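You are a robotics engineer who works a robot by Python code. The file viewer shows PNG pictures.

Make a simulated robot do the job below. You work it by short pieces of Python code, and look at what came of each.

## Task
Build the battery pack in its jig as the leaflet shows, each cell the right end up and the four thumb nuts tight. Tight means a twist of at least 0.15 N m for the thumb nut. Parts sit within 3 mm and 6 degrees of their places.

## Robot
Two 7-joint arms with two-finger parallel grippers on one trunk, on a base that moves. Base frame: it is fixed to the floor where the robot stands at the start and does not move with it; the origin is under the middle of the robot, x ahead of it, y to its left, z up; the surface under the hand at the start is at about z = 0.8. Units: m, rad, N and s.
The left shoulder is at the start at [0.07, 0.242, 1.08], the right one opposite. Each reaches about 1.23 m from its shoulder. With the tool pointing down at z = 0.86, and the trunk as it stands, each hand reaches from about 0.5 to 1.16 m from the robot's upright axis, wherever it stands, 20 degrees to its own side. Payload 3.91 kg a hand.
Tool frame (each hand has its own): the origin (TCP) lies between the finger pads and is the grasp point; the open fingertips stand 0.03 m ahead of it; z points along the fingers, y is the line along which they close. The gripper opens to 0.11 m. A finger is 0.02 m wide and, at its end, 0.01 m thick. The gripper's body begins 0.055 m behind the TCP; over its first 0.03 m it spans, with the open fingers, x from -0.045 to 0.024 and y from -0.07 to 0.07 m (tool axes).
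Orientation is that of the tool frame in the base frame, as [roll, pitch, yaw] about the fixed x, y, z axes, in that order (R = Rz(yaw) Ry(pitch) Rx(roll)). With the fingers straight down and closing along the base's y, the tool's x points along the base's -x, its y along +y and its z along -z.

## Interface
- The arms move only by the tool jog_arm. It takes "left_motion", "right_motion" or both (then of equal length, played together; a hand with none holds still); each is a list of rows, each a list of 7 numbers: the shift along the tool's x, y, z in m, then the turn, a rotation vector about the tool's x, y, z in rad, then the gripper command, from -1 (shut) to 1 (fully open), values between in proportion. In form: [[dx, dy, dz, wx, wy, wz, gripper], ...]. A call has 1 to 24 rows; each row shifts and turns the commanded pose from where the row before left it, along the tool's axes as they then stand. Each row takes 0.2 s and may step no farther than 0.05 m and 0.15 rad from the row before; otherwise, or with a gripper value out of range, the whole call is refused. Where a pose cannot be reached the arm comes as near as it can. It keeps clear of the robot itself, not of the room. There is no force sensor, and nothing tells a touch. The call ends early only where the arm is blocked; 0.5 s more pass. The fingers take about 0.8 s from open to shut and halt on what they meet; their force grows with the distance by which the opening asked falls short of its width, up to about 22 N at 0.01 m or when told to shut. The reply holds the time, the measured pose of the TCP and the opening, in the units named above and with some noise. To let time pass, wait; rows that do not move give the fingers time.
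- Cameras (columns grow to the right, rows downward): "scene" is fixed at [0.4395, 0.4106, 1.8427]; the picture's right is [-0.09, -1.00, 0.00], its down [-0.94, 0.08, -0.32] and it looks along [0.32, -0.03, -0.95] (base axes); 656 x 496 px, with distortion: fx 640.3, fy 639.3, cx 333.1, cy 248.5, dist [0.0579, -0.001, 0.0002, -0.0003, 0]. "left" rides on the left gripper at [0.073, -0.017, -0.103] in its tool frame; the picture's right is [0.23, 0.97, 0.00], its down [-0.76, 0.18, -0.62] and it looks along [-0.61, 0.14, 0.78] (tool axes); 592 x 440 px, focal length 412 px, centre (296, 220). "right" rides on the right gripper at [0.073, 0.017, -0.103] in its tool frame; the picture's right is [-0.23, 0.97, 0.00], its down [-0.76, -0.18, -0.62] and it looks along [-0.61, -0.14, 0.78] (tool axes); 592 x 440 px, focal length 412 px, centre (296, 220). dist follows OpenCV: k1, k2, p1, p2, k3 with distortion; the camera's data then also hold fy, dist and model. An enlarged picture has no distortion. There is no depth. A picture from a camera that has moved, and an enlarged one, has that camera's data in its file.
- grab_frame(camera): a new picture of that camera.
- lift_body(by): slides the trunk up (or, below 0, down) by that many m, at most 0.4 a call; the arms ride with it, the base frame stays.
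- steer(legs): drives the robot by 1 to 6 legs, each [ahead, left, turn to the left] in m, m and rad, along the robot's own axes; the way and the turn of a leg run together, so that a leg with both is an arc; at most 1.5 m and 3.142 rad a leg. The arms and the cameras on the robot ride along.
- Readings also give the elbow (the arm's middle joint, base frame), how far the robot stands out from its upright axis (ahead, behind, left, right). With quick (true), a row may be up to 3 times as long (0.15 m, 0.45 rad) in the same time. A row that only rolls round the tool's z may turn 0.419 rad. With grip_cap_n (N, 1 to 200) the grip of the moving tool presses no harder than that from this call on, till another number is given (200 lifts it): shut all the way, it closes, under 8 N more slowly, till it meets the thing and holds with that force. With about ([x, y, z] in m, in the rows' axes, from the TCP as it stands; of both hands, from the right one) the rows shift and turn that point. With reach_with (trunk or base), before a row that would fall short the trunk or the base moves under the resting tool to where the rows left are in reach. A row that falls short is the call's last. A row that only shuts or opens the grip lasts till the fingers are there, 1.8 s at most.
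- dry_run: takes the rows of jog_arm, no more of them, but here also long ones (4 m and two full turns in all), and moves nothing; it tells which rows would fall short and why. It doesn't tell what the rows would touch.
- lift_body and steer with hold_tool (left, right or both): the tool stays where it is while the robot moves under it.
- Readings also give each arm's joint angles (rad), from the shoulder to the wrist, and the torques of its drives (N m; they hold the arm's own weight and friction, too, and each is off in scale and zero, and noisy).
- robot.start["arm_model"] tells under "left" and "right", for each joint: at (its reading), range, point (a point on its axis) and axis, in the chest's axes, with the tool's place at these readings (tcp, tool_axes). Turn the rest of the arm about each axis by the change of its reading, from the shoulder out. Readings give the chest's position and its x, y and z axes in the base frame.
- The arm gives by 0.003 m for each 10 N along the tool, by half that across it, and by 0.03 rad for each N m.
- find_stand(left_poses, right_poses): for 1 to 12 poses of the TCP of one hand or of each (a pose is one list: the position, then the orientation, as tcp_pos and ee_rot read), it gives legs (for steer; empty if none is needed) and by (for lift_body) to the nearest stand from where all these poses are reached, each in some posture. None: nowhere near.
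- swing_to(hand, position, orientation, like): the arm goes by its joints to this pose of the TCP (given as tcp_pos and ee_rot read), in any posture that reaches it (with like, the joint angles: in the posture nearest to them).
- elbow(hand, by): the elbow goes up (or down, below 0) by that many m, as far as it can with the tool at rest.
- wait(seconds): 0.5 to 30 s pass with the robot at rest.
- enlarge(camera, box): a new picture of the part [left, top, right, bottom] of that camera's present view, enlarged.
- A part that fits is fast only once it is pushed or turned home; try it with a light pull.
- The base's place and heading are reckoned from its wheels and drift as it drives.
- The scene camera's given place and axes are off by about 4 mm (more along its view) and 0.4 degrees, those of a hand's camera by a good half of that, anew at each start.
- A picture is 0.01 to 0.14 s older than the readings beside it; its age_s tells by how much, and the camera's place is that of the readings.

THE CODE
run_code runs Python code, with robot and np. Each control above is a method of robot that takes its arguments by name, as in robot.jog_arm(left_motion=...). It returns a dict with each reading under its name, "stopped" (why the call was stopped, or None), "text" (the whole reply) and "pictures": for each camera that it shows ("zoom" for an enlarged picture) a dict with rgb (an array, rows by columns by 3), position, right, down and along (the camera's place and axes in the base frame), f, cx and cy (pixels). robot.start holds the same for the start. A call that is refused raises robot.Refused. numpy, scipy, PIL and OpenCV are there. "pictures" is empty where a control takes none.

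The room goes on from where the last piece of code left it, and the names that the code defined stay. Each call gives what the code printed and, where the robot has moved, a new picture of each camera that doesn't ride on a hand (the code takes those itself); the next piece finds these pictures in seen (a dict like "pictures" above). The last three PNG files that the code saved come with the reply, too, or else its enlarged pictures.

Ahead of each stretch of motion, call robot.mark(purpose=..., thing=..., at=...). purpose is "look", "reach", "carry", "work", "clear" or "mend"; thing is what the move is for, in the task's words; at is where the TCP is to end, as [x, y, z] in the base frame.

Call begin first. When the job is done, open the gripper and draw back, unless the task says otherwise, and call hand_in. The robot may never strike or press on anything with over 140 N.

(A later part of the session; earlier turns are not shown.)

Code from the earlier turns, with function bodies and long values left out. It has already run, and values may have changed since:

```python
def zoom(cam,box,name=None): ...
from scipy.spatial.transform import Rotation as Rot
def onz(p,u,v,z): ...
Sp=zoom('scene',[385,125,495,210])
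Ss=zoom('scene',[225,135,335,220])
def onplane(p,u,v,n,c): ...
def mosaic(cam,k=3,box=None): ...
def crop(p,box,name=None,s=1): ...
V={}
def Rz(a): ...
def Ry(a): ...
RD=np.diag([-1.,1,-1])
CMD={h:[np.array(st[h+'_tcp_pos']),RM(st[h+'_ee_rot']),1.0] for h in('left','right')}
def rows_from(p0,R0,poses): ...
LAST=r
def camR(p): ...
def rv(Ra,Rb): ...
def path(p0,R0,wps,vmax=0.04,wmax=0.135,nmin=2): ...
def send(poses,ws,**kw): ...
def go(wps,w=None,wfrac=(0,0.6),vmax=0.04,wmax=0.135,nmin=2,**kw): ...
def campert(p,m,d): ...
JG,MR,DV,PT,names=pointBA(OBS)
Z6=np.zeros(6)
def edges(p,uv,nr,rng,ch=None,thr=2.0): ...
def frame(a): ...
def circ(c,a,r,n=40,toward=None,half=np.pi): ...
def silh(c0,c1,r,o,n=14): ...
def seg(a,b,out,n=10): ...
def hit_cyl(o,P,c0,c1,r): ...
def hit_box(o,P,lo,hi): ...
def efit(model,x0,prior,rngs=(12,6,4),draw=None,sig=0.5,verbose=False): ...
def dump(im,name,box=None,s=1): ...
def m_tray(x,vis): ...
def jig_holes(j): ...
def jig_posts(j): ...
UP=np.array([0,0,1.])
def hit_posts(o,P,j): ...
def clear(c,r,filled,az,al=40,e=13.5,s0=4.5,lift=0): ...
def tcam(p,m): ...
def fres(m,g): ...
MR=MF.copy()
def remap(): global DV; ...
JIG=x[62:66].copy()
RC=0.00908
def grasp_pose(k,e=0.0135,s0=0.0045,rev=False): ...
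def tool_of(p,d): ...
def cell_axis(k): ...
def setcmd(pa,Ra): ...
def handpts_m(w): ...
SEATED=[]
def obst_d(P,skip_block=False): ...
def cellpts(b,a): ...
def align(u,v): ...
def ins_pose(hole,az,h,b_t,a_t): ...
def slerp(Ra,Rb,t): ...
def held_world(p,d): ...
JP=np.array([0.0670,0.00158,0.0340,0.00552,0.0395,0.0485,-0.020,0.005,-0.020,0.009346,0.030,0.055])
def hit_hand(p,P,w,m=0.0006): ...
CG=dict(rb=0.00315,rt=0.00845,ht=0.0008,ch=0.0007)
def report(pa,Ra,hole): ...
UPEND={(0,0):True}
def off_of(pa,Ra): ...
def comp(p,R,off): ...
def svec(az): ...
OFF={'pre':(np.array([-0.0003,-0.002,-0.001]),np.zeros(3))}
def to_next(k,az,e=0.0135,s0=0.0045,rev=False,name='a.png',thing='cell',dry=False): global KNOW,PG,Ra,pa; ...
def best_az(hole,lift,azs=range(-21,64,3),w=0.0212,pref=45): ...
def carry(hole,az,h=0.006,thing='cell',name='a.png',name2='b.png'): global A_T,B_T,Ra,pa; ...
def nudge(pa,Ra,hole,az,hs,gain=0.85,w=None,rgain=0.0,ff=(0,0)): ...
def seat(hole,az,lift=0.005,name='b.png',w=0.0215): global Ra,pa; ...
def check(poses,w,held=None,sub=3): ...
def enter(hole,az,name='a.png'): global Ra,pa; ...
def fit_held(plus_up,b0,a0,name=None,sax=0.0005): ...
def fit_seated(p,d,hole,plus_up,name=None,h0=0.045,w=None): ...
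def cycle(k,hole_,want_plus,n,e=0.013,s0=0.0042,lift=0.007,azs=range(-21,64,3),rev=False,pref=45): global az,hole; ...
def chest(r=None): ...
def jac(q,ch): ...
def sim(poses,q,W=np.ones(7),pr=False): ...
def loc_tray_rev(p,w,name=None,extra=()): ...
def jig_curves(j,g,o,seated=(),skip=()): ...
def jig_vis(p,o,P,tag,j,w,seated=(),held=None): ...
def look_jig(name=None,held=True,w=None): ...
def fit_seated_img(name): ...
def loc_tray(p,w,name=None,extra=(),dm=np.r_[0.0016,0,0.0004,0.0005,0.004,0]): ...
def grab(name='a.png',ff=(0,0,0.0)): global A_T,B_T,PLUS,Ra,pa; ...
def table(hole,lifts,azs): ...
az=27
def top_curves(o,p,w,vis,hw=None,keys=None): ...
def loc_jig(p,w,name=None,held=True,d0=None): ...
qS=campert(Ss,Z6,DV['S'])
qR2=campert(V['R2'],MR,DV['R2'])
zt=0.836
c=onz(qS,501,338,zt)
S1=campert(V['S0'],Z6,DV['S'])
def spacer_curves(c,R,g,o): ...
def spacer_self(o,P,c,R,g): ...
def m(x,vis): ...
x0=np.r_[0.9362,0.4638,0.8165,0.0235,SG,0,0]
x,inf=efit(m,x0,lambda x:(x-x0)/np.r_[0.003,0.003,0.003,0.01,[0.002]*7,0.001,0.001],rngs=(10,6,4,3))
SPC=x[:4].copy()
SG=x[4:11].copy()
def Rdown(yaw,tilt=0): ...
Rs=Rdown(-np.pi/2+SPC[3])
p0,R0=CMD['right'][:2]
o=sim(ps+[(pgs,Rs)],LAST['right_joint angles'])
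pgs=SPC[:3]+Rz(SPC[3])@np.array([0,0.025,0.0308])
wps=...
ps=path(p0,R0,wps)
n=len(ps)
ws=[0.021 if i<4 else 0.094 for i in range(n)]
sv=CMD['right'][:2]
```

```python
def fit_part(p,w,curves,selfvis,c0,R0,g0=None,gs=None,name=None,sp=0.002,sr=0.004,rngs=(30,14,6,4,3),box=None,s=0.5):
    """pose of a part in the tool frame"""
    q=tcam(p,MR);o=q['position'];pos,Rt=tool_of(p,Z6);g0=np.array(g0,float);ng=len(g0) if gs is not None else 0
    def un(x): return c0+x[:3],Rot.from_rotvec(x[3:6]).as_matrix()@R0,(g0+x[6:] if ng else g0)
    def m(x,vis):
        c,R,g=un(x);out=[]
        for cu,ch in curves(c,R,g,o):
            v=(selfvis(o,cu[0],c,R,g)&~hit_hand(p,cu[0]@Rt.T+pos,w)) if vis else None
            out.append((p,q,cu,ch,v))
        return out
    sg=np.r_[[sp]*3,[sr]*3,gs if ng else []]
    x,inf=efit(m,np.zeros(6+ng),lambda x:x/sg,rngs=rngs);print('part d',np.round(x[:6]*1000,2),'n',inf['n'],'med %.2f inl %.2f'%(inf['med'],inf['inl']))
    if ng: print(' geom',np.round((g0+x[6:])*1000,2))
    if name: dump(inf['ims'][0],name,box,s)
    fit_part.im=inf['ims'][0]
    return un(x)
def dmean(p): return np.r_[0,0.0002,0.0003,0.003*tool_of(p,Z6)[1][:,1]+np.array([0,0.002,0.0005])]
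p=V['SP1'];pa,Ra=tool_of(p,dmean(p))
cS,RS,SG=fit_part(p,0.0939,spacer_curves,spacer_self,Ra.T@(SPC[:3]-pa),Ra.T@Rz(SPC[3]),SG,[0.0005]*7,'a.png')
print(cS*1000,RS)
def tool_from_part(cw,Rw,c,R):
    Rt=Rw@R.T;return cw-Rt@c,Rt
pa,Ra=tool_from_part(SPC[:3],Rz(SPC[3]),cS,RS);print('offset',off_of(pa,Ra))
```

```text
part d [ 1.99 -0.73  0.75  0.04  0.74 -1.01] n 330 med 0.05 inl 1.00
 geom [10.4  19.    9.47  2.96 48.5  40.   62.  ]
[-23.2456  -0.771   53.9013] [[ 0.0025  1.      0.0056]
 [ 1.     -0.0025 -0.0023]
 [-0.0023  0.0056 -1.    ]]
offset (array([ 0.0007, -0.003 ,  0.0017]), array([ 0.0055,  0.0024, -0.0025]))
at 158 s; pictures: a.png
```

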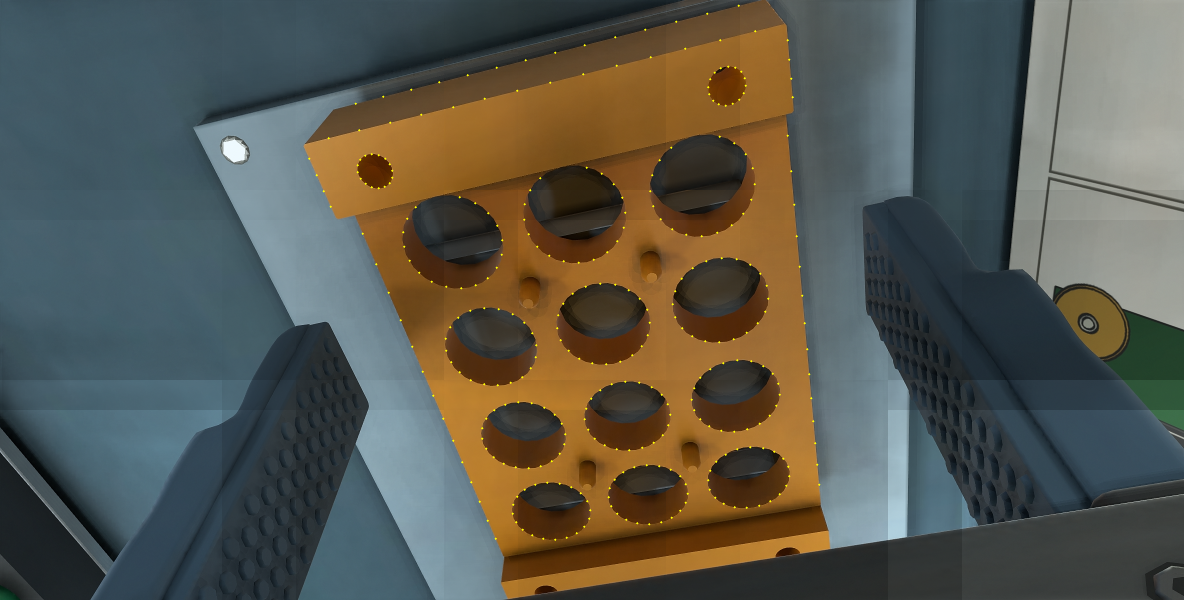

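```python
o=off_of(pa,Ra);pt,Rt=comp(pgs,Rs,(o[0],0.6*o[1]));p0,R0,w0=CMD['right']
poses=path(p0,R0,[(pt,Rt)],nmin=3)+[(pt,Rt)]*2
r=send(poses,[0.094,0.094,0.088,0.088,0.0])
p=mosaic('right',4,[0,0,592,300]);V['SP2']=p
cS,RS,_=fit_part(p,r['right_grip_width'],spacer_curves,spacer_self,Rs.T@(SPC[:3]-pgs),Rs.T@Rz(SPC[3]),SG,None,'a.png');print(cS*1000,RS)
```

```text
t 159.6 cmd [0.9344 0.4913 0.8467] | cam-cmd [ 0.08 -1.87  0.39] [ 1.4  0.6 -3.9] | tcp-cmd [-0.2 -1.4 -0.4] [ 2.4 -2.2 -3.9] w 79.6
   q [1.435, -0.171, -1.597, 0.733, -1.665, 1.457, -0.684] tau [50.92, -5.96, 14.25, 2.48, 0.39, -0.22, -0.06] elb [0.5907, 0.1167, 1.1029] chest z 1.1757
part d [-0.68  0.14 -0.6  -0.   -3.69 -2.8 ] n 250 med 0.06 inl 1.00
[-25.6844   0.1403  30.198 ] [[ 0.0028  1.      0.0037]
 [ 1.     -0.0028 -0.    ]
 [ 0.      0.0037 -1.    ]]
at 160 s; pictures: scene, a.png
```

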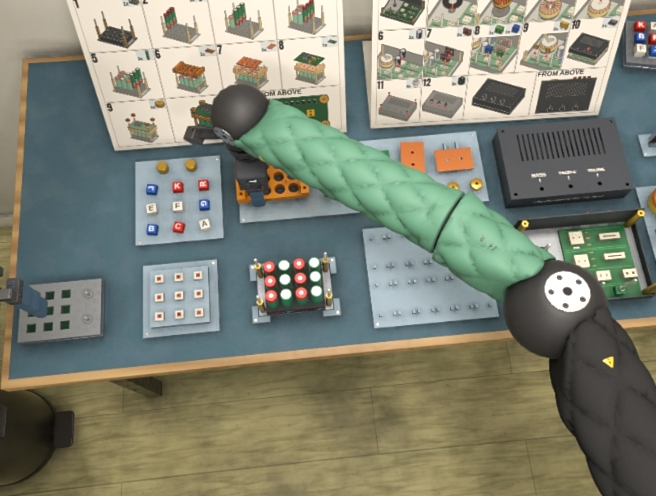

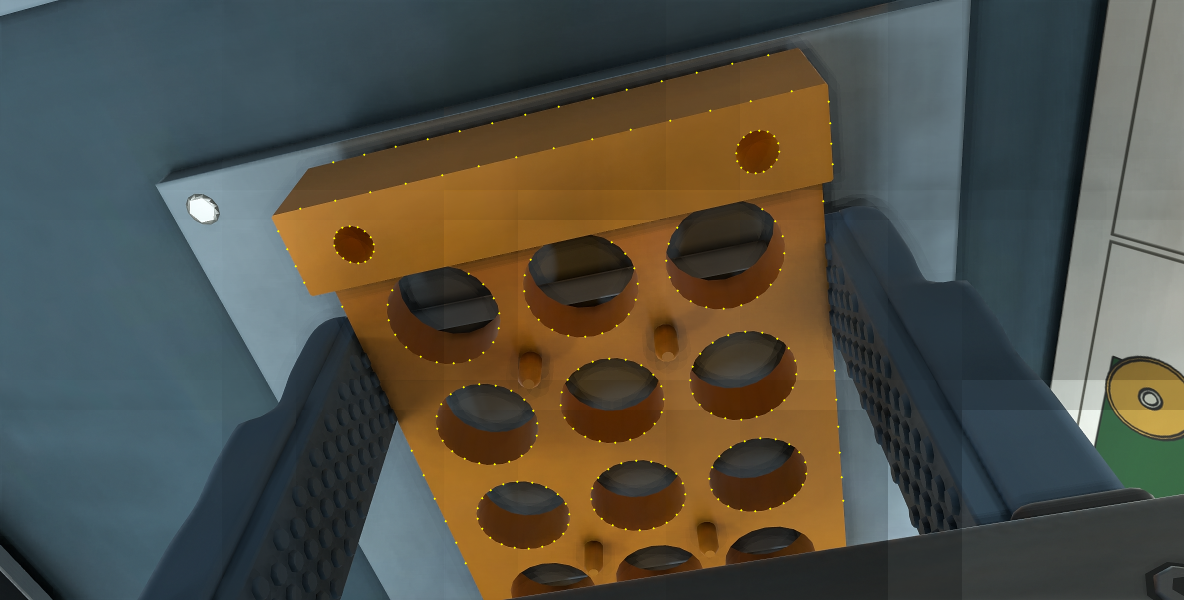

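```python
def part_pose(h,c,R,uv=(0,0)):
    Rj=Rz(JIG[3]);return tool_from_part(JIG[:3]+Rj@np.array([uv[0],uv[1],h]),Rj,c,R)
OFF['td']=(np.array([-0.0003,-0.0012,0.0005]),np.array([0.002,0.001,-0.002]))
p0,R0,_=CMD['right'];pt,Rt=comp(*part_pose(0.074,cS,RS),OFF['td'])
wps=[(p0+0.03*UP,R0),(np.array([0.875,0.5*(p0[1]+pt[1])+0.005,pt[2]+0.012]),slerp(R0,Rt,0.4)),(pt+[0.012,0.001,0.012],Rt),(pt,Rt)]
ps=path(p0,R0,wps,vmax=0.035);print([np.round(p+R@cS,3) for p,R in ps])
robot.mark(purpose='carry',thing='orange spacer',at=[float(v) for v in part_pose(0.034,cS,RS)[0]])
r=send(ps,[0.0]*len(ps))
p=mosaic('right',4,[0,0,592,300]);V['SP3']=p
cS,RS,_=fit_part(p,r['right_grip_width'],spacer_curves,spacer_self,cS,RS,SG,None,'a.png');print(cS*1000,RS)
```

```text
[array([0.935, 0.466, 0.83 ]), array([0.934, 0.465, 0.857]), array([0.919, 0.463, 0.885]), array([0.895, 0.46 , 0.908]), array([0.865, 0.456, 0.915]), array([0.833, 0.452, 0.915]), array([0.8  , 0.447, 0.915]), array([0.768, 0.443, 0.915]), array([0.741, 0.44 , 0.913]), array([0.733, 0.44 , 0.903])]
t 162.0 cmd [0.7329 0.4653 0.9331] | cam-cmd [ 0.08 -1.45  0.82] [-4.4 -2.   3.3] | tcp-cmd [ 0.5 -1.2 -0. ] [-3.7  0.3  2.2] w 79.6
   q [1.508, 0.098, -1.576, 1.515, -1.642, 1.55, -0.168] tau [45.94, -2.42, 19.65, 3.4, 0.43, -0.58, -0.16] elb [0.6097, -0.0279, 1.1429] chest z 1.1753
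part d [0.05 0.01 0.   0.05 0.15 0.  ] n 249 med 0.06 inl 1.00
[-25.6383   0.1504  30.2023] [[ 0.0028  1.      0.0035]
 [ 1.     -0.0028  0.    ]
 [ 0.0001  0.0035 -1.    ]]
at 162 s; pictures: scene, a.png
```

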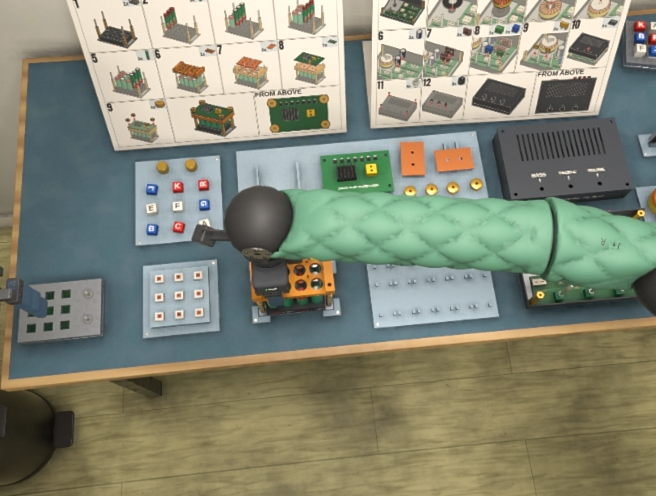

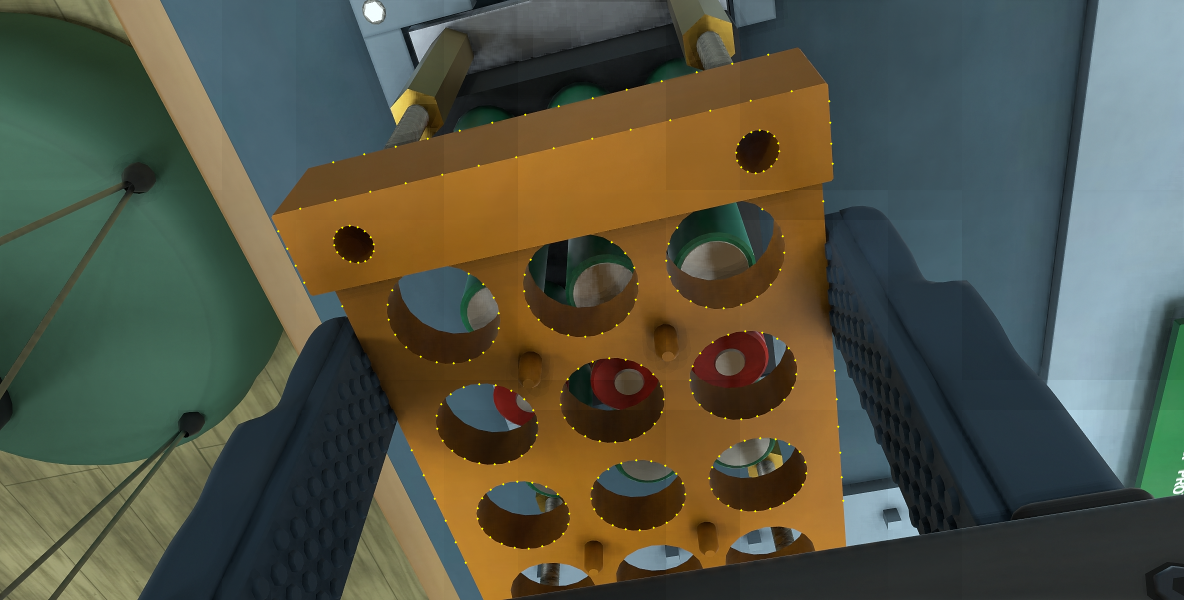

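```python
HUV=np.array([[(r-1)*0.024,(1.5-i)*0.024] for i in range(4) for r in range(3)])
def hit_spacer(o,P,c,R,m=0.0006):
    ol=R.T@(o-c);Q=(P-c)@R;g=SG
    H=hit_box(ol,Q,[-g[5]-m,g[4]-m,-m],[g[5]+m,g[6]+m,g[1]+m])|hit_box(ol,Q,[-g[5]-m,-g[6]-m,-m],[g[5]+m,-g[4]+m,g[1]+m])
    sl=hit_box(ol,Q,[-g[5]-m,-g[6],-m],[g[5]+m,g[6],g[0]+m]);X=[ol[:2]+(Q[:,:2]-ol[:2])*((h-ol[2])/(Q[:,2]-ol[2]))[:,None] for h in(0,g[0])]
    thru=((np.linalg.norm(X[0][:,None]-HUV,axis=2)<g[2]-m)&(np.linalg.norm(X[1][:,None]-HUV,axis=2)<g[2]-m)).any(1)
    return H|(sl&~thru)
def hex_sides(o):
    R=Rz(JIG[3]);out=[]
    for k,c in jig_posts(JIG).items():
        vs=[R@np.array([np.sin(t),np.cos(t),0])*JP[3] for t in np.arange(6)*np.pi/3];w=np.cross(UP,c-o);w/=np.linalg.norm(w)
        for sg in(1,-1):
            v=max(vs,key=lambda v:sg*v@w);out.append((seg(c+v-0.018*UP,c+v+0.032*UP,sg*w,10),k))
    return out
def loc_jig2(p,w,occ,name=None,box=None,s=0.5):
    """occ(o,P,pa,Ra): hidden by what the hand holds"""
    dm=dmean(p)
    def mk(stage):
        def m(d,vis):
            q=campert(p,MR,d);o=q['position'];out=[];pa,Ra=tool_of(p,d)
            for cu,tag in jig_curves(JIG,JP,o,SEATED):
                if stage==0 and tag[0] not in('tip','hex'): continue
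                out.append((p,q,cu,None,jig_vis(p,o,cu[0],tag,JIG,w,SEATED)&~occ(o,cu[0],pa,Ra) if vis else None))
            for cu,k in hex_sides(q0):
                v=None
                if vis:
                    v=~hit_hand(p,cu[0],w)&~occ(o,cu[0],pa,Ra);H=jig_holes(JIG)
                    for kk in SEATED: v&=~hit_cyl(o,cu[0],H[kk]-0.02*UP,H[kk]+0.046*UP,RC+0.003)
                out.append((p,q,cu,None,v))
            if stage==0:
                H=jig_holes(JIG)
                for k in SEATED:
                    cu=circ(H[k]+(0.045 if UPEND[k] else 0.0446)*UP,UP,CG['rb'] if UPEND[k] else CG['rd'],10);out.append((p,q,cu,None,~occ(o,cu[0],pa,Ra) if vis else None))
            return out
        return m
    q0=campert(p,MR,dm)['position']
    d,inf=efit(mk(0),dm,lambda d:(d-dm)/np.r_[[0.001]*3,[0.0005]*3],rngs=(24,14,8),sig=1.5)
    d,inf=efit(mk(1),d,lambda d:(d-dm)/np.r_[[0.0015]*3,[0.001]*3],rngs=(6,4,3))
    print('loc jig d',np.round(d*1000,2),'n',inf['n'],'med %.2f inl %.2f'%(inf['med'],inf['inl']))
    if name: dump(inf['ims'][0],name,box,s)
    loc_jig2.d=d
    return tool_of(p,d)
def rep_part(pa,Ra,c,R,pts):
    Rj=Rz(JIG[3]);cw=Rj.T@(pa+Ra@c-JIG[:3]);Rw=Rj.T@Ra@R
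    print('part in jig mm',np.round(cw*1000,2),'rot mrad',np.round(rv(Rw,np.eye(3))*1000,1),'| holes off',[tuple(np.round((cw+Rw@np.r_[u,0]-np.r_[u,0])[:2]*1000,2).tolist()) for u in pts],'| offset',np.round(off_of(pa,Ra)[0]*1000,2));return cw,rv(Rw,np.eye(3))
PUV=[np.array([a*0.03,b*0.055]) for b in(1,-1) for a in(1,-1)]
occS=lambda o,P,pa,Ra:hit_spacer(o,P,pa+Ra@cS,Ra@RS)
pa,Ra=loc_jig2(V['SP3'],0.0796,occS,'a.png',[500,0,1900,1100],0.8);cw,rw=rep_part(pa,Ra,cS,RS,PUV)
```

```text
loc jig d [ 0.25 -0.7  -0.11  3.95  1.92 -0.29] n 89 med 0.09 inl 0.98
part in jig mm [ 0.58 -0.58 74.01] rot mrad [-2.4 -1.   5. ] | holes off [(0.3, -0.43), (0.3, -0.73), (0.85, -0.43), (0.85, -0.73)] | offset [ 0.11 -1.75  0.45]
at 162 s; pictures: a.png
```

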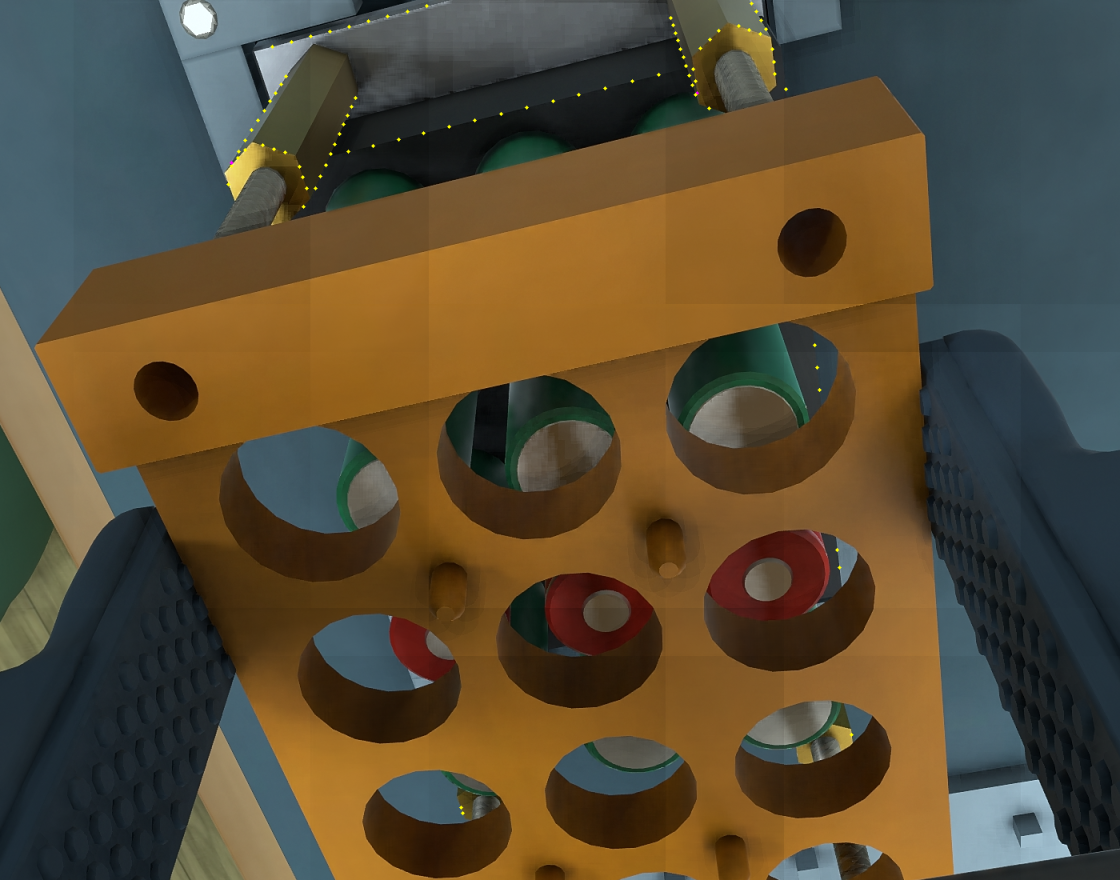

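```python
def pnudge(cw,rw,c,hs,gain=0.8,rg=(0,0,0.7),uv=(0,0),ws=None,w=0.0):
    pc,Rc_,_=CMD['right'];Rj=Rz(JIG[3]);Rn=Rot.from_rotvec(-Rj@(np.array(rg)*rw)).as_matrix()@Rc_;fc=pc+Rc_@c
    poses=[(fc+Rj@np.r_[-gain*(cw[:2]-np.array(uv)),h-cw[2]]-Rn@c,Rn) for h in hs]
    return send(poses,ws if ws is not None else [w]*len(hs))
def look_sp(name='a.png',refit=True):
    global pa,Ra,cS,RS,cw,rw
    p=mosaic('right',4,[60,0,530,290]);look_sp.p=p;w=LAST['right_grip_width']
    if refit: cS,RS,_=fit_part(p,w,spacer_curves,spacer_self,cS,RS,SG,None,None,rngs=(16,6,3))
    pa,Ra=loc_jig2(p,w,occS,name,[260,0,1660,1100],0.6);cw,rw=rep_part(pa,Ra,cS,RS,PUV)
r=pnudge(cw,rw,cS,[0.0715,0.069]);look_sp()
```

```text
t 162.8 cmd [0.7325 0.4657 0.9281] | cam-cmd [-0.99 -0.38 -0.62] [-5.8  0.9 -3.5] | tcp-cmd [ 1.1 -1.   1.1] [-2.7 -0.6 -3.3] w 79.6
   q [1.503, 0.096, -1.58, 1.513, -1.646, 1.546, -0.159] tau [46.92, -4.34, 18.8, 3.15, 0.36, -0.38, -0.23] elb [0.6097, -0.0284, 1.1409] chest z 1.1753
part d [ 0.01 -0.01 -0.01 -0.06  0.06 -0.01] n 250 med 0.05 inl 1.00
loc jig d [ 0.91 -1.89  1.16  4.7   1.96  0.69] n 81 med 0.09 inl 0.98
part in jig mm [-0.47 -0.18 68.79] rot mrad [-2.8  1.9 -4.3] | holes off [(-0.23, -0.3), (-0.23, -0.05), (-0.7, -0.3), (-0.7, -0.05)] | offset [-0.23 -1.8   0.22]
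at 163 s; pictures: scene, a.png
```

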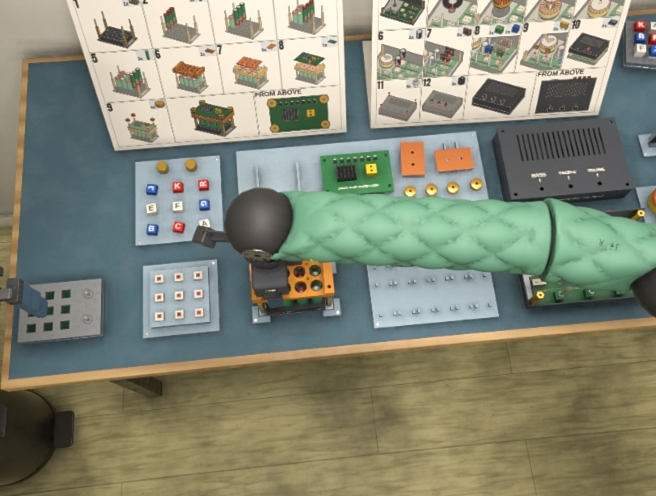

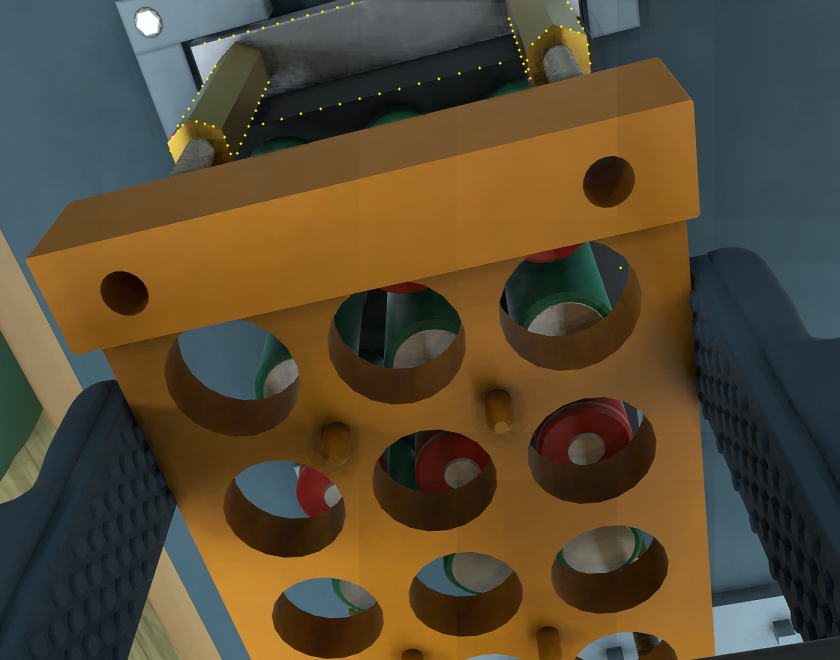

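```python
r=pnudge(cw,rw,cS,[0.067,0.065,0.062],gain=0.5,rg=(0,0,0));look_sp()
```

```text
t 163.7 cmd [0.7328 0.4658 0.9213] | cam-cmd [ 0.21 -2.21 -0.55] [-3.9  1.7 -1.8] | tcp-cmd [-0.7 -0.8 -0. ] [-2.7 -0.6 -3.3] w 79.6
   q [1.496, 0.096, -1.585, 1.511, -1.651, 1.541, -0.161] tau [47.83, -4.45, 21.4, 4.57, 0.45, -0.49, 0.12] elb [0.6102, -0.0277, 1.1368] chest z 1.1753
part d [ 0.    0.    0.   -0.06 -0.   -0.02] n 250 med 0.06 inl 1.00
loc jig d [-0.24 -0.05  1.82  3.07  1.09 -0.67] n 77 med 0.08 inl 0.99
part in jig mm [-0.19 -0.21 62.84] rot mrad [-2.6  1.8 -3.9] | holes off [(0.03, -0.33), (0.03, -0.1), (-0.4, -0.33), (-0.4, -0.1)] | offset [-0.19 -1.93  1.06]
at 164 s; pictures: scene, a.png
```

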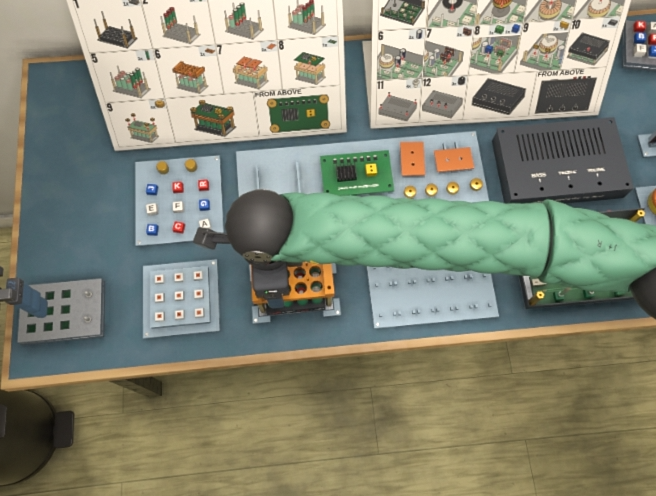

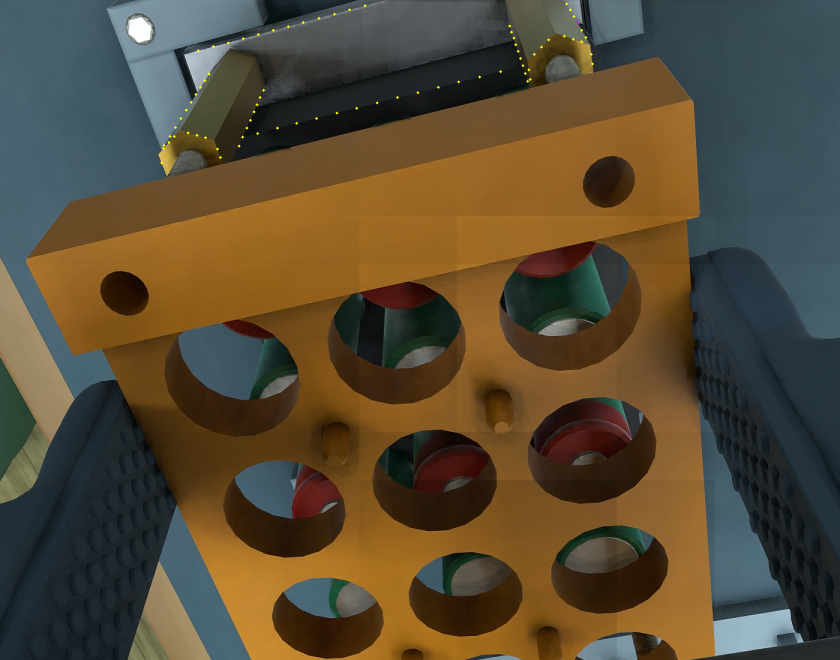

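```python
r=pnudge(cw,rw,cS,[0.057,0.049,0.0455,0.0435,0.041],gain=0.5,rg=(0,0,0));look_sp()
```

```text
t 165.0 cmd [0.7329 0.4659 0.8995] | cam-cmd [-0.4  -2.31  0.19] [-5.1  2.7 -3.5] | tcp-cmd [ 0.  -0.   0.3] [-2.7 -0.6 -3.3] w 79.6
   q [1.477, 0.094, -1.6, 1.504, -1.67, 1.522, -0.162] tau [47.17, -5.03, 20.06, 4.35, -0.01, -0.4, -0.06] elb [0.6063, -0.0266, 1.1235] chest z 1.1753
part d [-0.01 -0.    0.01  0.19 -0.14  0.09] n 241 med 0.07 inl 0.98
loc jig d [ 0.18 -0.15  0.73  4.47 -0.3   1.11] n 73 med 0.10 inl 0.97
part in jig mm [-0.   -0.2  40.51] rot mrad [-2.5  1.5 -3.9] | holes off [(0.21, -0.32), (0.21, -0.08), (-0.21, -0.32), (-0.21, -0.08)] | offset [-0.11 -2.02  0.59]
at 165 s; pictures: scene, a.png
```

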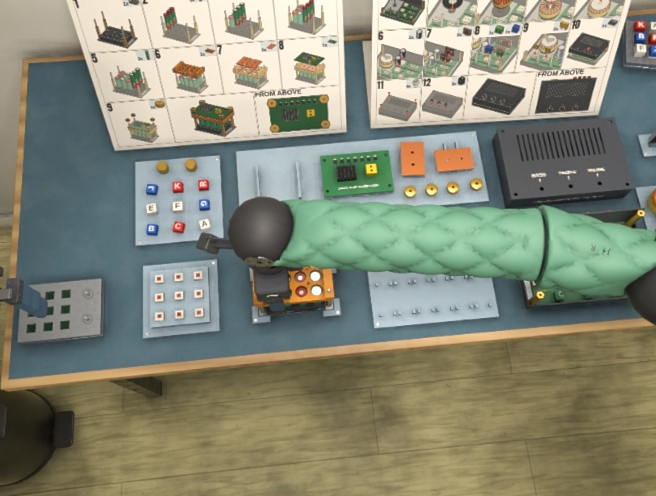

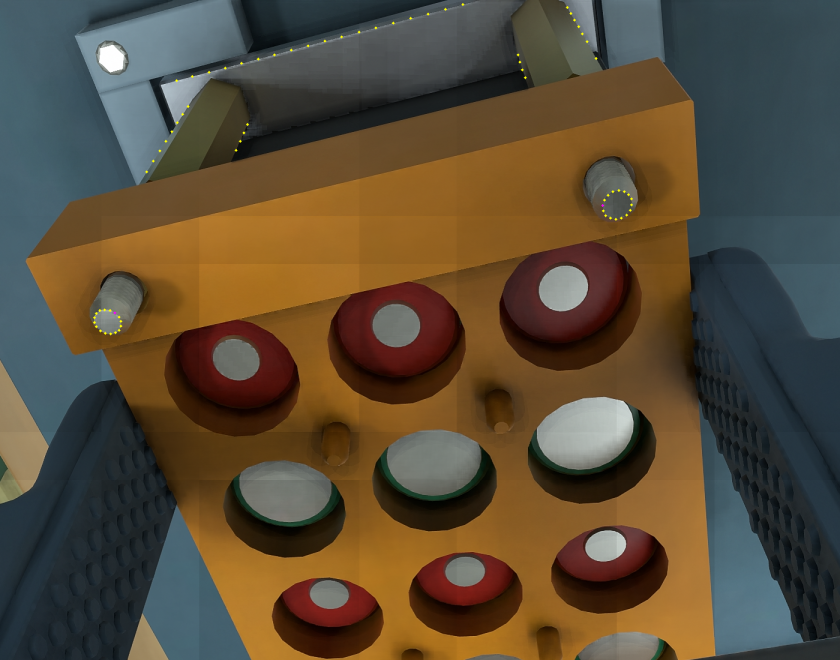

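```python
r=pnudge(cw,rw,cS,[0.037,0.0345,0.0335],gain=0.3,rg=(0,0,0));look_sp()
```

```text
t 165.7 cmd [0.7329 0.466  0.8925] | cam-cmd [ 0.46 -0.75  1.69] [-4.   1.  -3.7] | tcp-cmd [0.2 0.4 1.7] [-0.7 -0.6 -3.3] w 79.6
   q [1.471, 0.094, -1.604, 1.503, -1.676, 1.515, -0.162] tau [43.78, -0.55, 17.99, 2.61, 0.42, -0.59, -0.07] elb [0.6067, -0.0268, 1.1188] chest z 1.1753
part d [ 0.   -0.    0.03  0.04  1.01 -0.01] n 244 med 0.06 inl 0.97
loc jig d [-0.78 -1.62 -0.13  5.01  0.5   1.03] n 71 med 0.12 inl 0.99
part in jig mm [-0.14  0.04 34.05] rot mrad [-0.   0.5 -4.1] | holes off [(0.09, -0.08), (0.09, 0.16), (-0.36, -0.08), (-0.36, 0.17)] | offset [-0.27 -1.89  1.2 ]
at 166 s; pictures: scene, a.png
```

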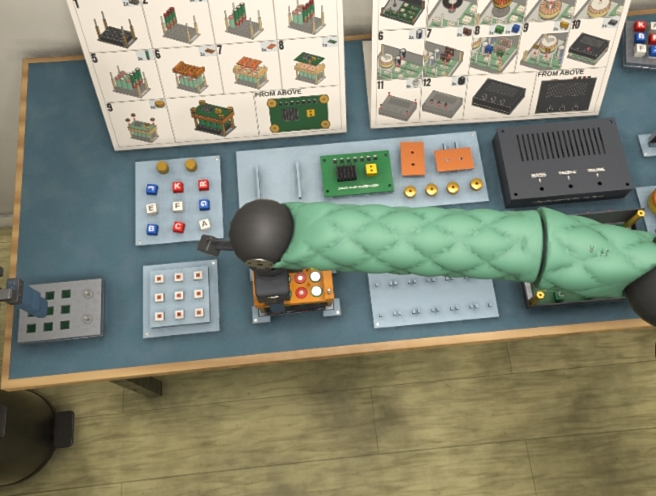

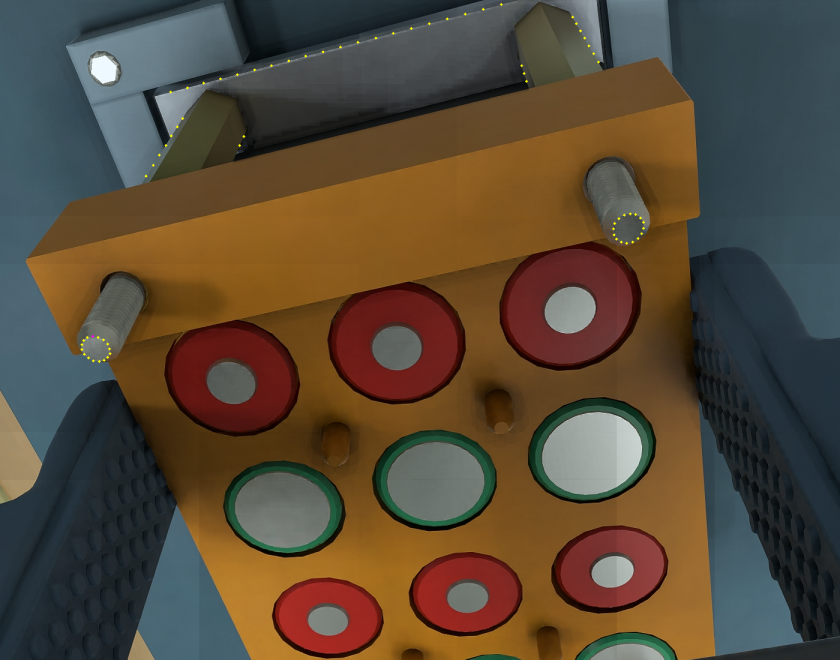

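```python
SPJ=np.r_[cw[:2],0.034,rw[2]]
q=tcam(look_sp.p,MR);Zp=zoom('right',[240,115,350,200],'a.png');qz=tcam(Zp,MR)
def m(x,vis):
    out=[]
    for a in(1,-1):
        c=cS+RS@np.array([a*0.012,0.024,SG[0]]);n=RS[:,2]
        out.append((Zp,qz,circ(c+x[0]*n,n,x[1],12),None,None));out.append((Zp,qz,silh(c+0.001*n,c+0.005*n,x[2],qz['position'],6),None,None))
    return out
x,inf=efit(m,[0.0075,0.0011,0.002],lambda x:(x-[0.0075,0.0011,0.002])/0.002,rngs=(10,6,4));print(x*1000,inf['n'],inf['med'],inf['inl']);dump(inf['ims'][0],'a.png')
qR1=campert(V['R1'],MR,DV['R1']);qSp=campert(Sp,Z6,DV['S']+np.r_[-0.0002,-0.0011,0,0,0,0])
PG_=np.array([0.035,0.0225,0.002,0.00235]) # half length, half width, thickness, hole r
def plate_curves(c,R,g,o):
    """c: centre of the underside; x along the length"""
    W=lambda u,v,h:c+R@np.array([u,v,h]);n=R[:,2];out=[];ol=R.T@(o-c)
    for a in(1,-1):
        out.append((circ(W(a*0.012,0,g[2]),n,g[3],16),None))
        h=0 if ol[0]*a>g[0] else g[2];out.append((seg(W(a*g[0],-g[1]+0.002,h),W(a*g[0],g[1]-0.002,h),R@[a,0,-1],14),[-1,0,1]))
        h=0 if ol[1]*a>g[1] else g[2];out.append((seg(W(-g[0]+0.002,a*g[1],h),W(g[0]-0.002,a*g[1],h),R@[0,a,-1],20),[-1,0,1]))
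    return out
def m(x,vis):
    out=[]
    for p,q,w in[(V['R1'],qR1,0.11),(V['R0'],campert(V['R0'],MR,DV['R0']),0.11),(V['R2'],qR2,0.0232)]:
        for i in(0,1):
            for cu,ch in plate_curves(np.r_[x[3*i:3*i+2],x[6]],Rz(x[3*i+2]),x[7:],q['position']): out.append((p,q,cu,ch,~hit_hand(p,cu[0],w) if vis else None))
    return out
x0=np.r_[0.9568,0.2108,-0.075,0.9485,0.1372,np.pi/2+0.012,0.8152,PG_];x,inf=efit(m,x0,lambda x:(x-x0)/np.r_[0.003,0.003,0.03,0.003,0.003,0.03,0.002,0.002,0.002,0.001,0.001],rngs=(12,6,4,3));print(x*1000,inf['n'],inf['med'],inf['inl'])
dump(inf['ims'][0],'b.png',[760,820,1360,1120],1.8);PL=x.copy()
crop(V['P3'],[0,400,900,720],'c.png',1.3)
```

```text
[7.1745 0.9914 1.983 ] 47 0.44167219543860764 0.8297872340425532
[ 958.0403  210.1342  -80.94    949.4867  136.3999 1591.6223  814.4611   33.0712   21.0405    2.4237    2.5828] 315 0.1887420967484886 0.9555555555555556
at 166 s; pictures: a.png, b.png, c.png
```

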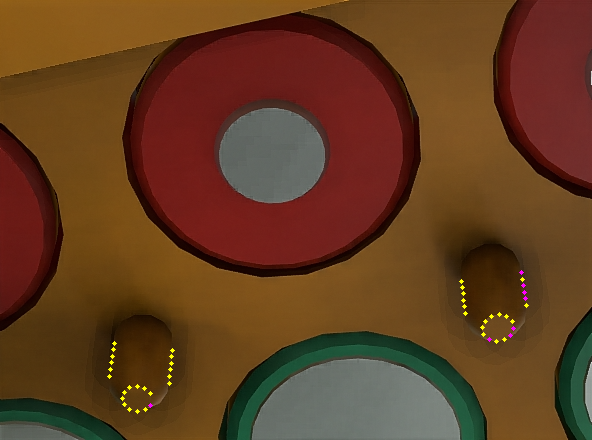

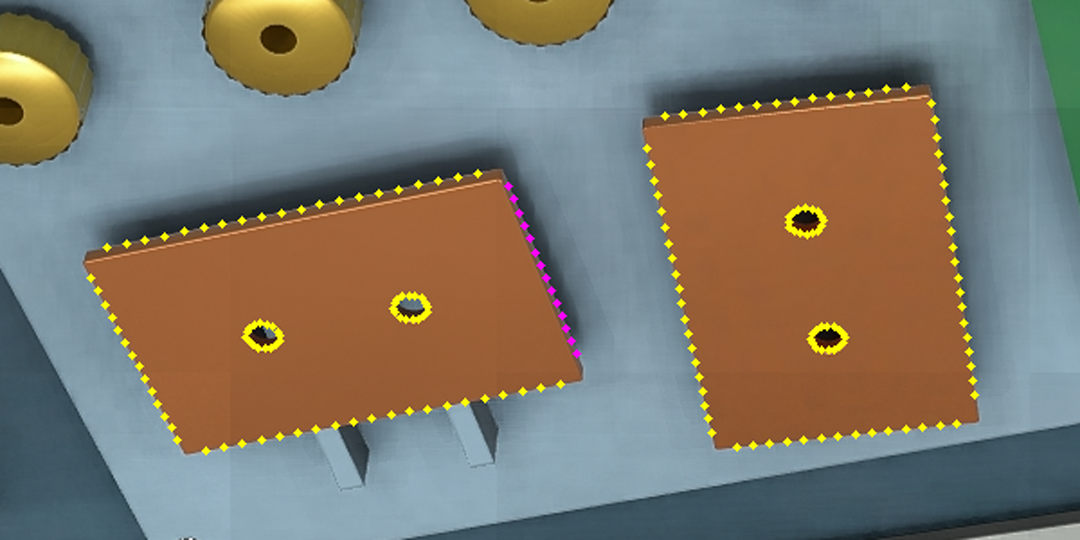

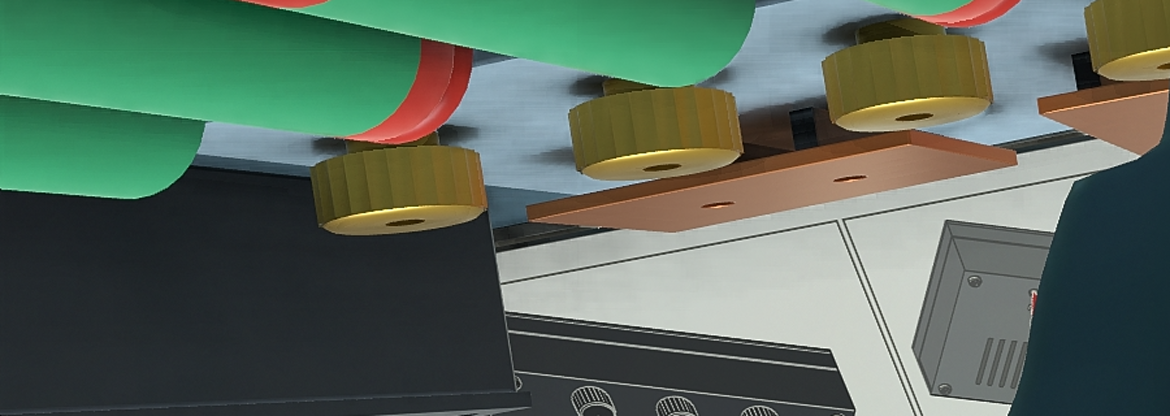

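```python
PG_=np.array([0.033,0.021,0.0024,0.0025]);PIN=0.0516
OFF['td']=(np.array([-0.0002,-0.0018,0.0007]),np.array([0.002,0.001,-0.002]))
def plate_world(i): return np.r_[PL[3*i:3*i+2],PL[6]],Rz(PL[3*i+2])
cP,RP=plate_world(0);Rg=Rdown(-np.pi/2+PL[2]);pg=cP+(0.0288-0.0022)*UP
p0,R0,_=CMD['right']
robot.mark(purpose='clear',thing='orange spacer',at=[float(v) for v in p0+0.05*UP])
r=send([(p0,R0),(p0+0.006*UP,R0),(p0+0.025*UP,R0)],[0.090,0.090,0.090])
p=mosaic('right',4,[60,0,530,290]);c_,R_,_=fit_part(p,0.09,spacer_curves,spacer_self,cS+np.array([0,0,0.0245]),RS,SG,None,None)
pa,Ra=loc_jig2(p,0.09,lambda o,P,pa,Ra:hit_spacer(o,P,pa+Ra@c_,Ra@R_),'a.png',[260,0,1660,1100],0.6);cw,rw=rep_part(pa,Ra,c_,R_,PUV);SPJ=np.r_[cw[:2],cw[2],rw[2]]
robot.mark(purpose='reach',thing='first copper plate',at=[float(v) for v in pg])
p0,R0,_=CMD['right'];pp,Rp=comp(pg+0.02*UP,Rg,OFF['td'])
r=go([(p0+[0.008,-0.008,0.028],R0),(np.array([0.86,0.33,0.935]),slerp(R0,Rp,0.6)),(pp+0.025*UP,Rp),(pp,Rp)],w=0.076,wfrac=(0.3,0.6))
V['PL1']=mosaic('right',4,[60,0,530,290]);p=V['PL1'];pa,Ra=tool_of(p,dmean(p));allv=lambda o,P,c,R,g:np.ones(len(P),bool)
cT,RT,PG_=fit_part(p,0.076,plate_curves,allv,Ra.T@(cP-pa),Ra.T@RP,PG_,[0.00002,0.0003,0.0003,0.0003],'b.png');print(cT*1000,RT)
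```

```text
t 167.2 cmd [0.7329 0.466  0.9175] | cam-cmd [ 0.9  -1.3   0.33] [-3.3  0.1 -2.9] | tcp-cmd [-0.5 -1.4  0.1] [-0.7 -0.6 -3.3] w 89.3
   q [1.492, 0.096, -1.588, 1.51, -1.655, 1.536, -0.161] tau [47.07, -4.48, 20.41, 3.29, 0.56, -0.5, -0.1] elb [0.6093, -0.0267, 1.1345] chest z 1.1753
part d [ 0.84  0.25 -1.15 -0.75  0.37 -0.77] n 324 med 0.09 inl 0.98
loc jig d [-1.18 -1.86 -0.54  3.84  1.83  0.33] n 55 med 0.13 inl 0.96
part in jig mm [-0.09  0.05 34.05] rot mrad [-0.1  0.4 -3.4] | holes off [(0.09, -0.05), (0.09, 0.15), (-0.28, -0.05), (-0.28, 0.16)] | offset [-0.44 -2.76 -0.46]
t 170.0 cmd [0.9582 0.2119 0.8604] | cam-cmd [-0.65 -1.09  0.48] [-2.5 -3.   2.5] | tcp-cmd [ 0.1 -2.2  1.4] [-3.3 -3.2  1.2] w 76.7
   q [1.45, 0.307, -1.59, 1.154, -1.665, 1.464, -0.644] tau [51.03, -3.71, 17.0, 2.38, 0.3, -0.33, -0.15] elb [0.59, -0.1414, 1.1148] chest z 1.1749
part d [ 1.65 -2.63 -1.22  4.02  2.03  1.67] n 80 med 0.14 inl 0.96
 geom [33.   20.61  2.12  1.04]
[ 0.5586 -2.0509 45.2809] [[-0.0067  1.     -0.0034]
 [ 1.      0.0067  0.0063]
 [ 0.0064 -0.0034 -1.    ]]
at 170 s; pictures: scene, a.png, b.png
```

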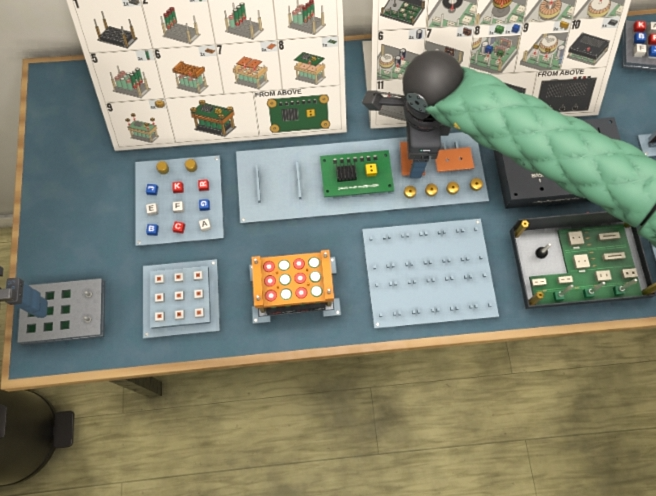

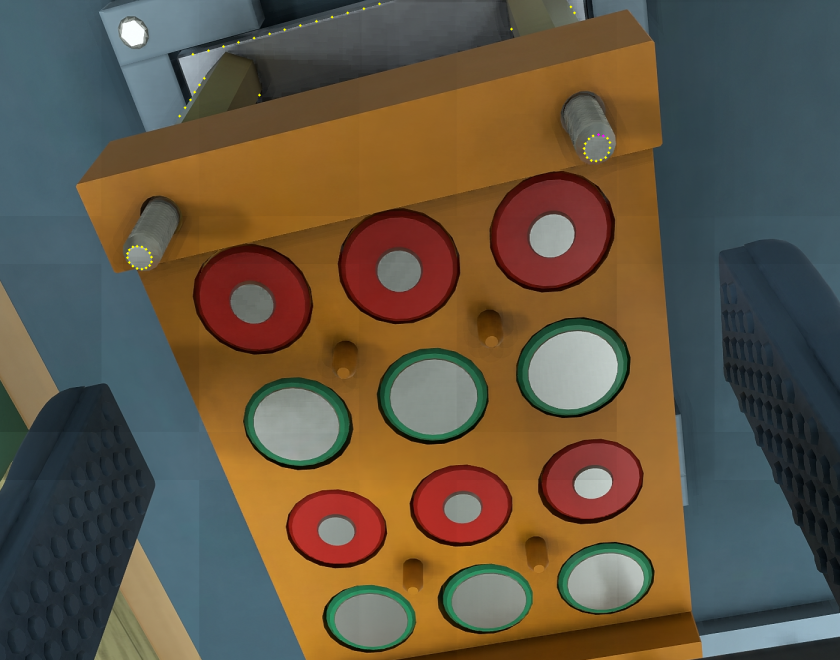

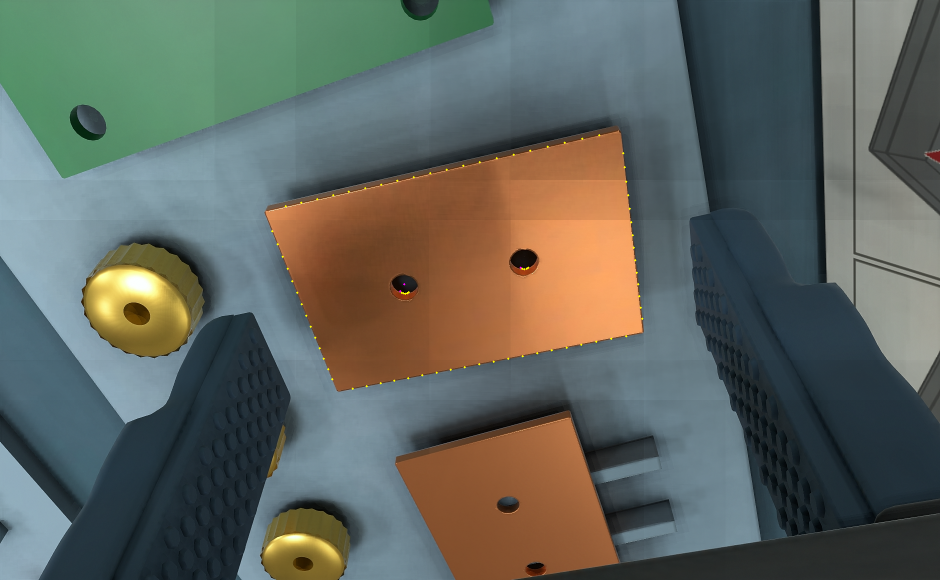

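```python
def plate_curves(c,R,g,o):
    W=lambda u,v,h:c+R@np.array([u,v,h]);n=R[:,2];out=[];ol=R.T@(o-c)
    for a in(1,-1):
        hc=W(a*0.012,0,g[2]);out.append((circ(hc,n,g[3],12,o-hc,1.3),[1,0,-0.3]))
        out.append((seg(W(a*g[0],-g[1]+0.002,g[2]),W(a*g[0],g[1]-0.002,g[2]),R@[a,0,0],14),[-1,0,0.5]))
        out.append((seg(W(-g[0]+0.002,a*g[1],g[2]),W(g[0]-0.002,a*g[1],g[2]),R@[0,a,0],20),[-1,0,0.5]))
    return out
PG_=np.array([0.033,0.021,0.0022,0.0024])
cT,RT,g_=fit_part(p,0.076,plate_curves,allv,cT+[-0.0002,0,0],RT,PG_,[0.00002,0.0003,0.00001,0.0002],'b.png',rngs=(8,5,3),box=[480,200,1380,820],s=1.2);print(cT*1000,RT)
zoom('right',[300,105,380,160],'a.png')
```

```text
part d [ 0.5  -0.03  0.29  1.23  0.67  0.06] n 92 med 0.14 inl 0.95
 geom [32.99 20.92  2.2   2.7 ]
[ 0.8591 -2.0836 45.5746] [[-0.0067  1.     -0.0041]
 [ 0.9999  0.0068  0.0076]
 [ 0.0076 -0.004  -1.    ]]
at 170 s; pictures: b.png, a.png
```

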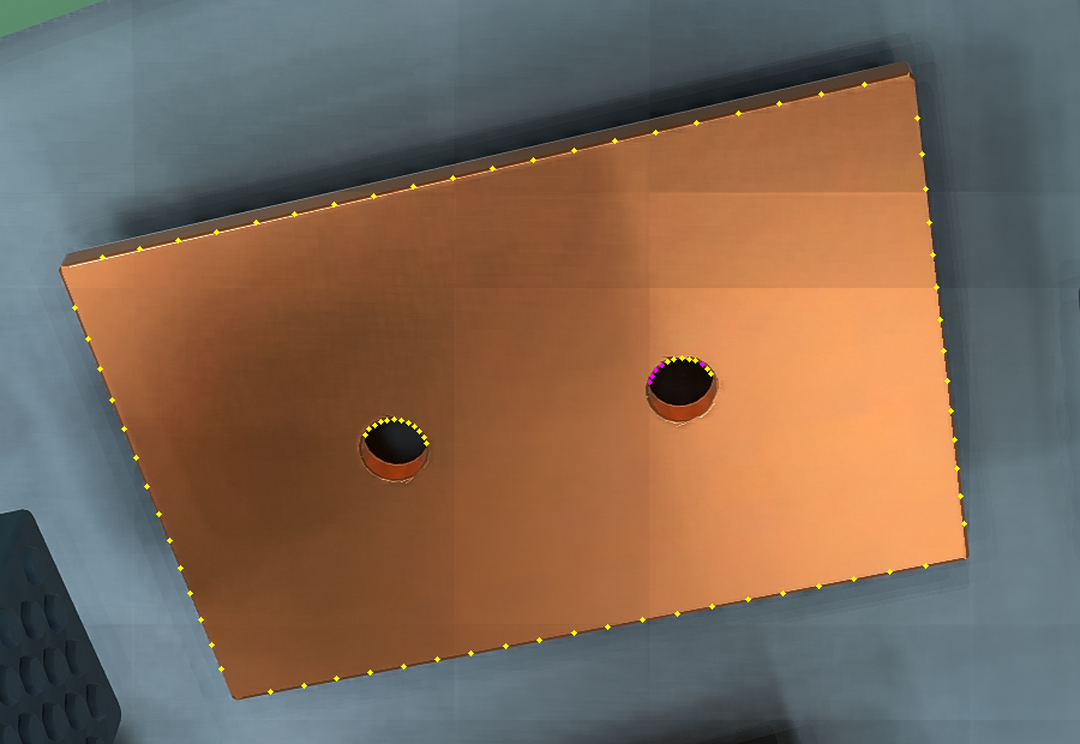

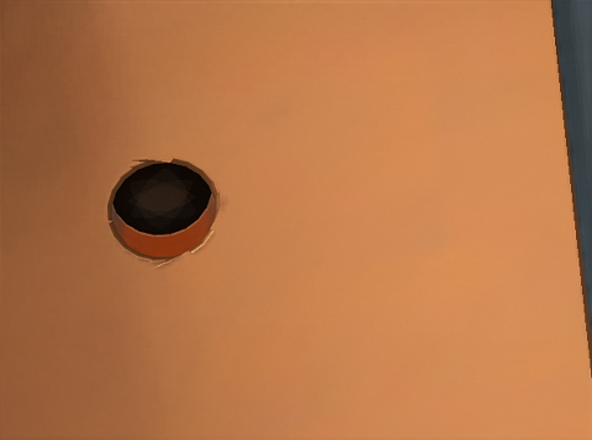

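```python
PG_=np.array([0.033,0.02095,0.0022,0.0026])
RPT=np.array([[0,1.,0],[1,0,0],[0,0,-1]])   # a part's axes in the tool frame when held squarely
def grab_part(c,R,cgoal,w1,Rgoal=RPT,ffz=0.0,rg=0.5,**kw):
    p0,R0,w0=CMD['right'];dR=Rot.from_rotvec(rg*rv(R,Rgoal)).as_matrix()
    pt=p0+R0@(c-R@Rgoal.T@np.array(cgoal))+ffz*UP;Rt=R0@dR
    poses=path(p0,R0,[(pt,Rt)],nmin=3)+[(pt,Rt)]*2;n=len(poses)
    return send(poses,[w0]*(n-3)+[w1,w1,0.0],**kw)
r=grab_part(cT,RT,[0,0,0.0266],0.072,ffz=0.0002)
p=mosaic('right',4,[60,0,530,290]);cT,RT,_=fit_part(p,r['right_grip_width'],plate_curves,allv,np.array([0,0,0.0266]),RPT,PG_,None,'b.png',rngs=(22,12,6,3),box=[300,100,1500,900],s=0.8);print(cT*1000,RT)
```

```text
t 171.7 cmd [0.9564 0.2128 0.8416] | cam-cmd [-0.2  -3.22  2.31] [-4.2 -2.3 -1.1] | tcp-cmd [-0.2 -1.1  0.7] [-4.4 -3.9  0.5] w 65.5
   q [1.433, 0.302, -1.595, 1.143, -1.672, 1.45, -0.642] tau [52.73, -2.3, 18.61, 3.11, 0.31, -0.49, -0.03] elb [0.5883, -0.1401, 1.0994] chest z 1.1749
part d [-0.26  0.07  0.34  1.12  2.49  2.91] n 75 med 0.15 inl 0.91
[-0.2592  0.0651 26.9366] [[-0.0029  1.     -0.0025]
 [ 1.      0.0029  0.0011]
 [ 0.0011 -0.0025 -1.    ]]
at 172 s; pictures: scene, b.png
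```

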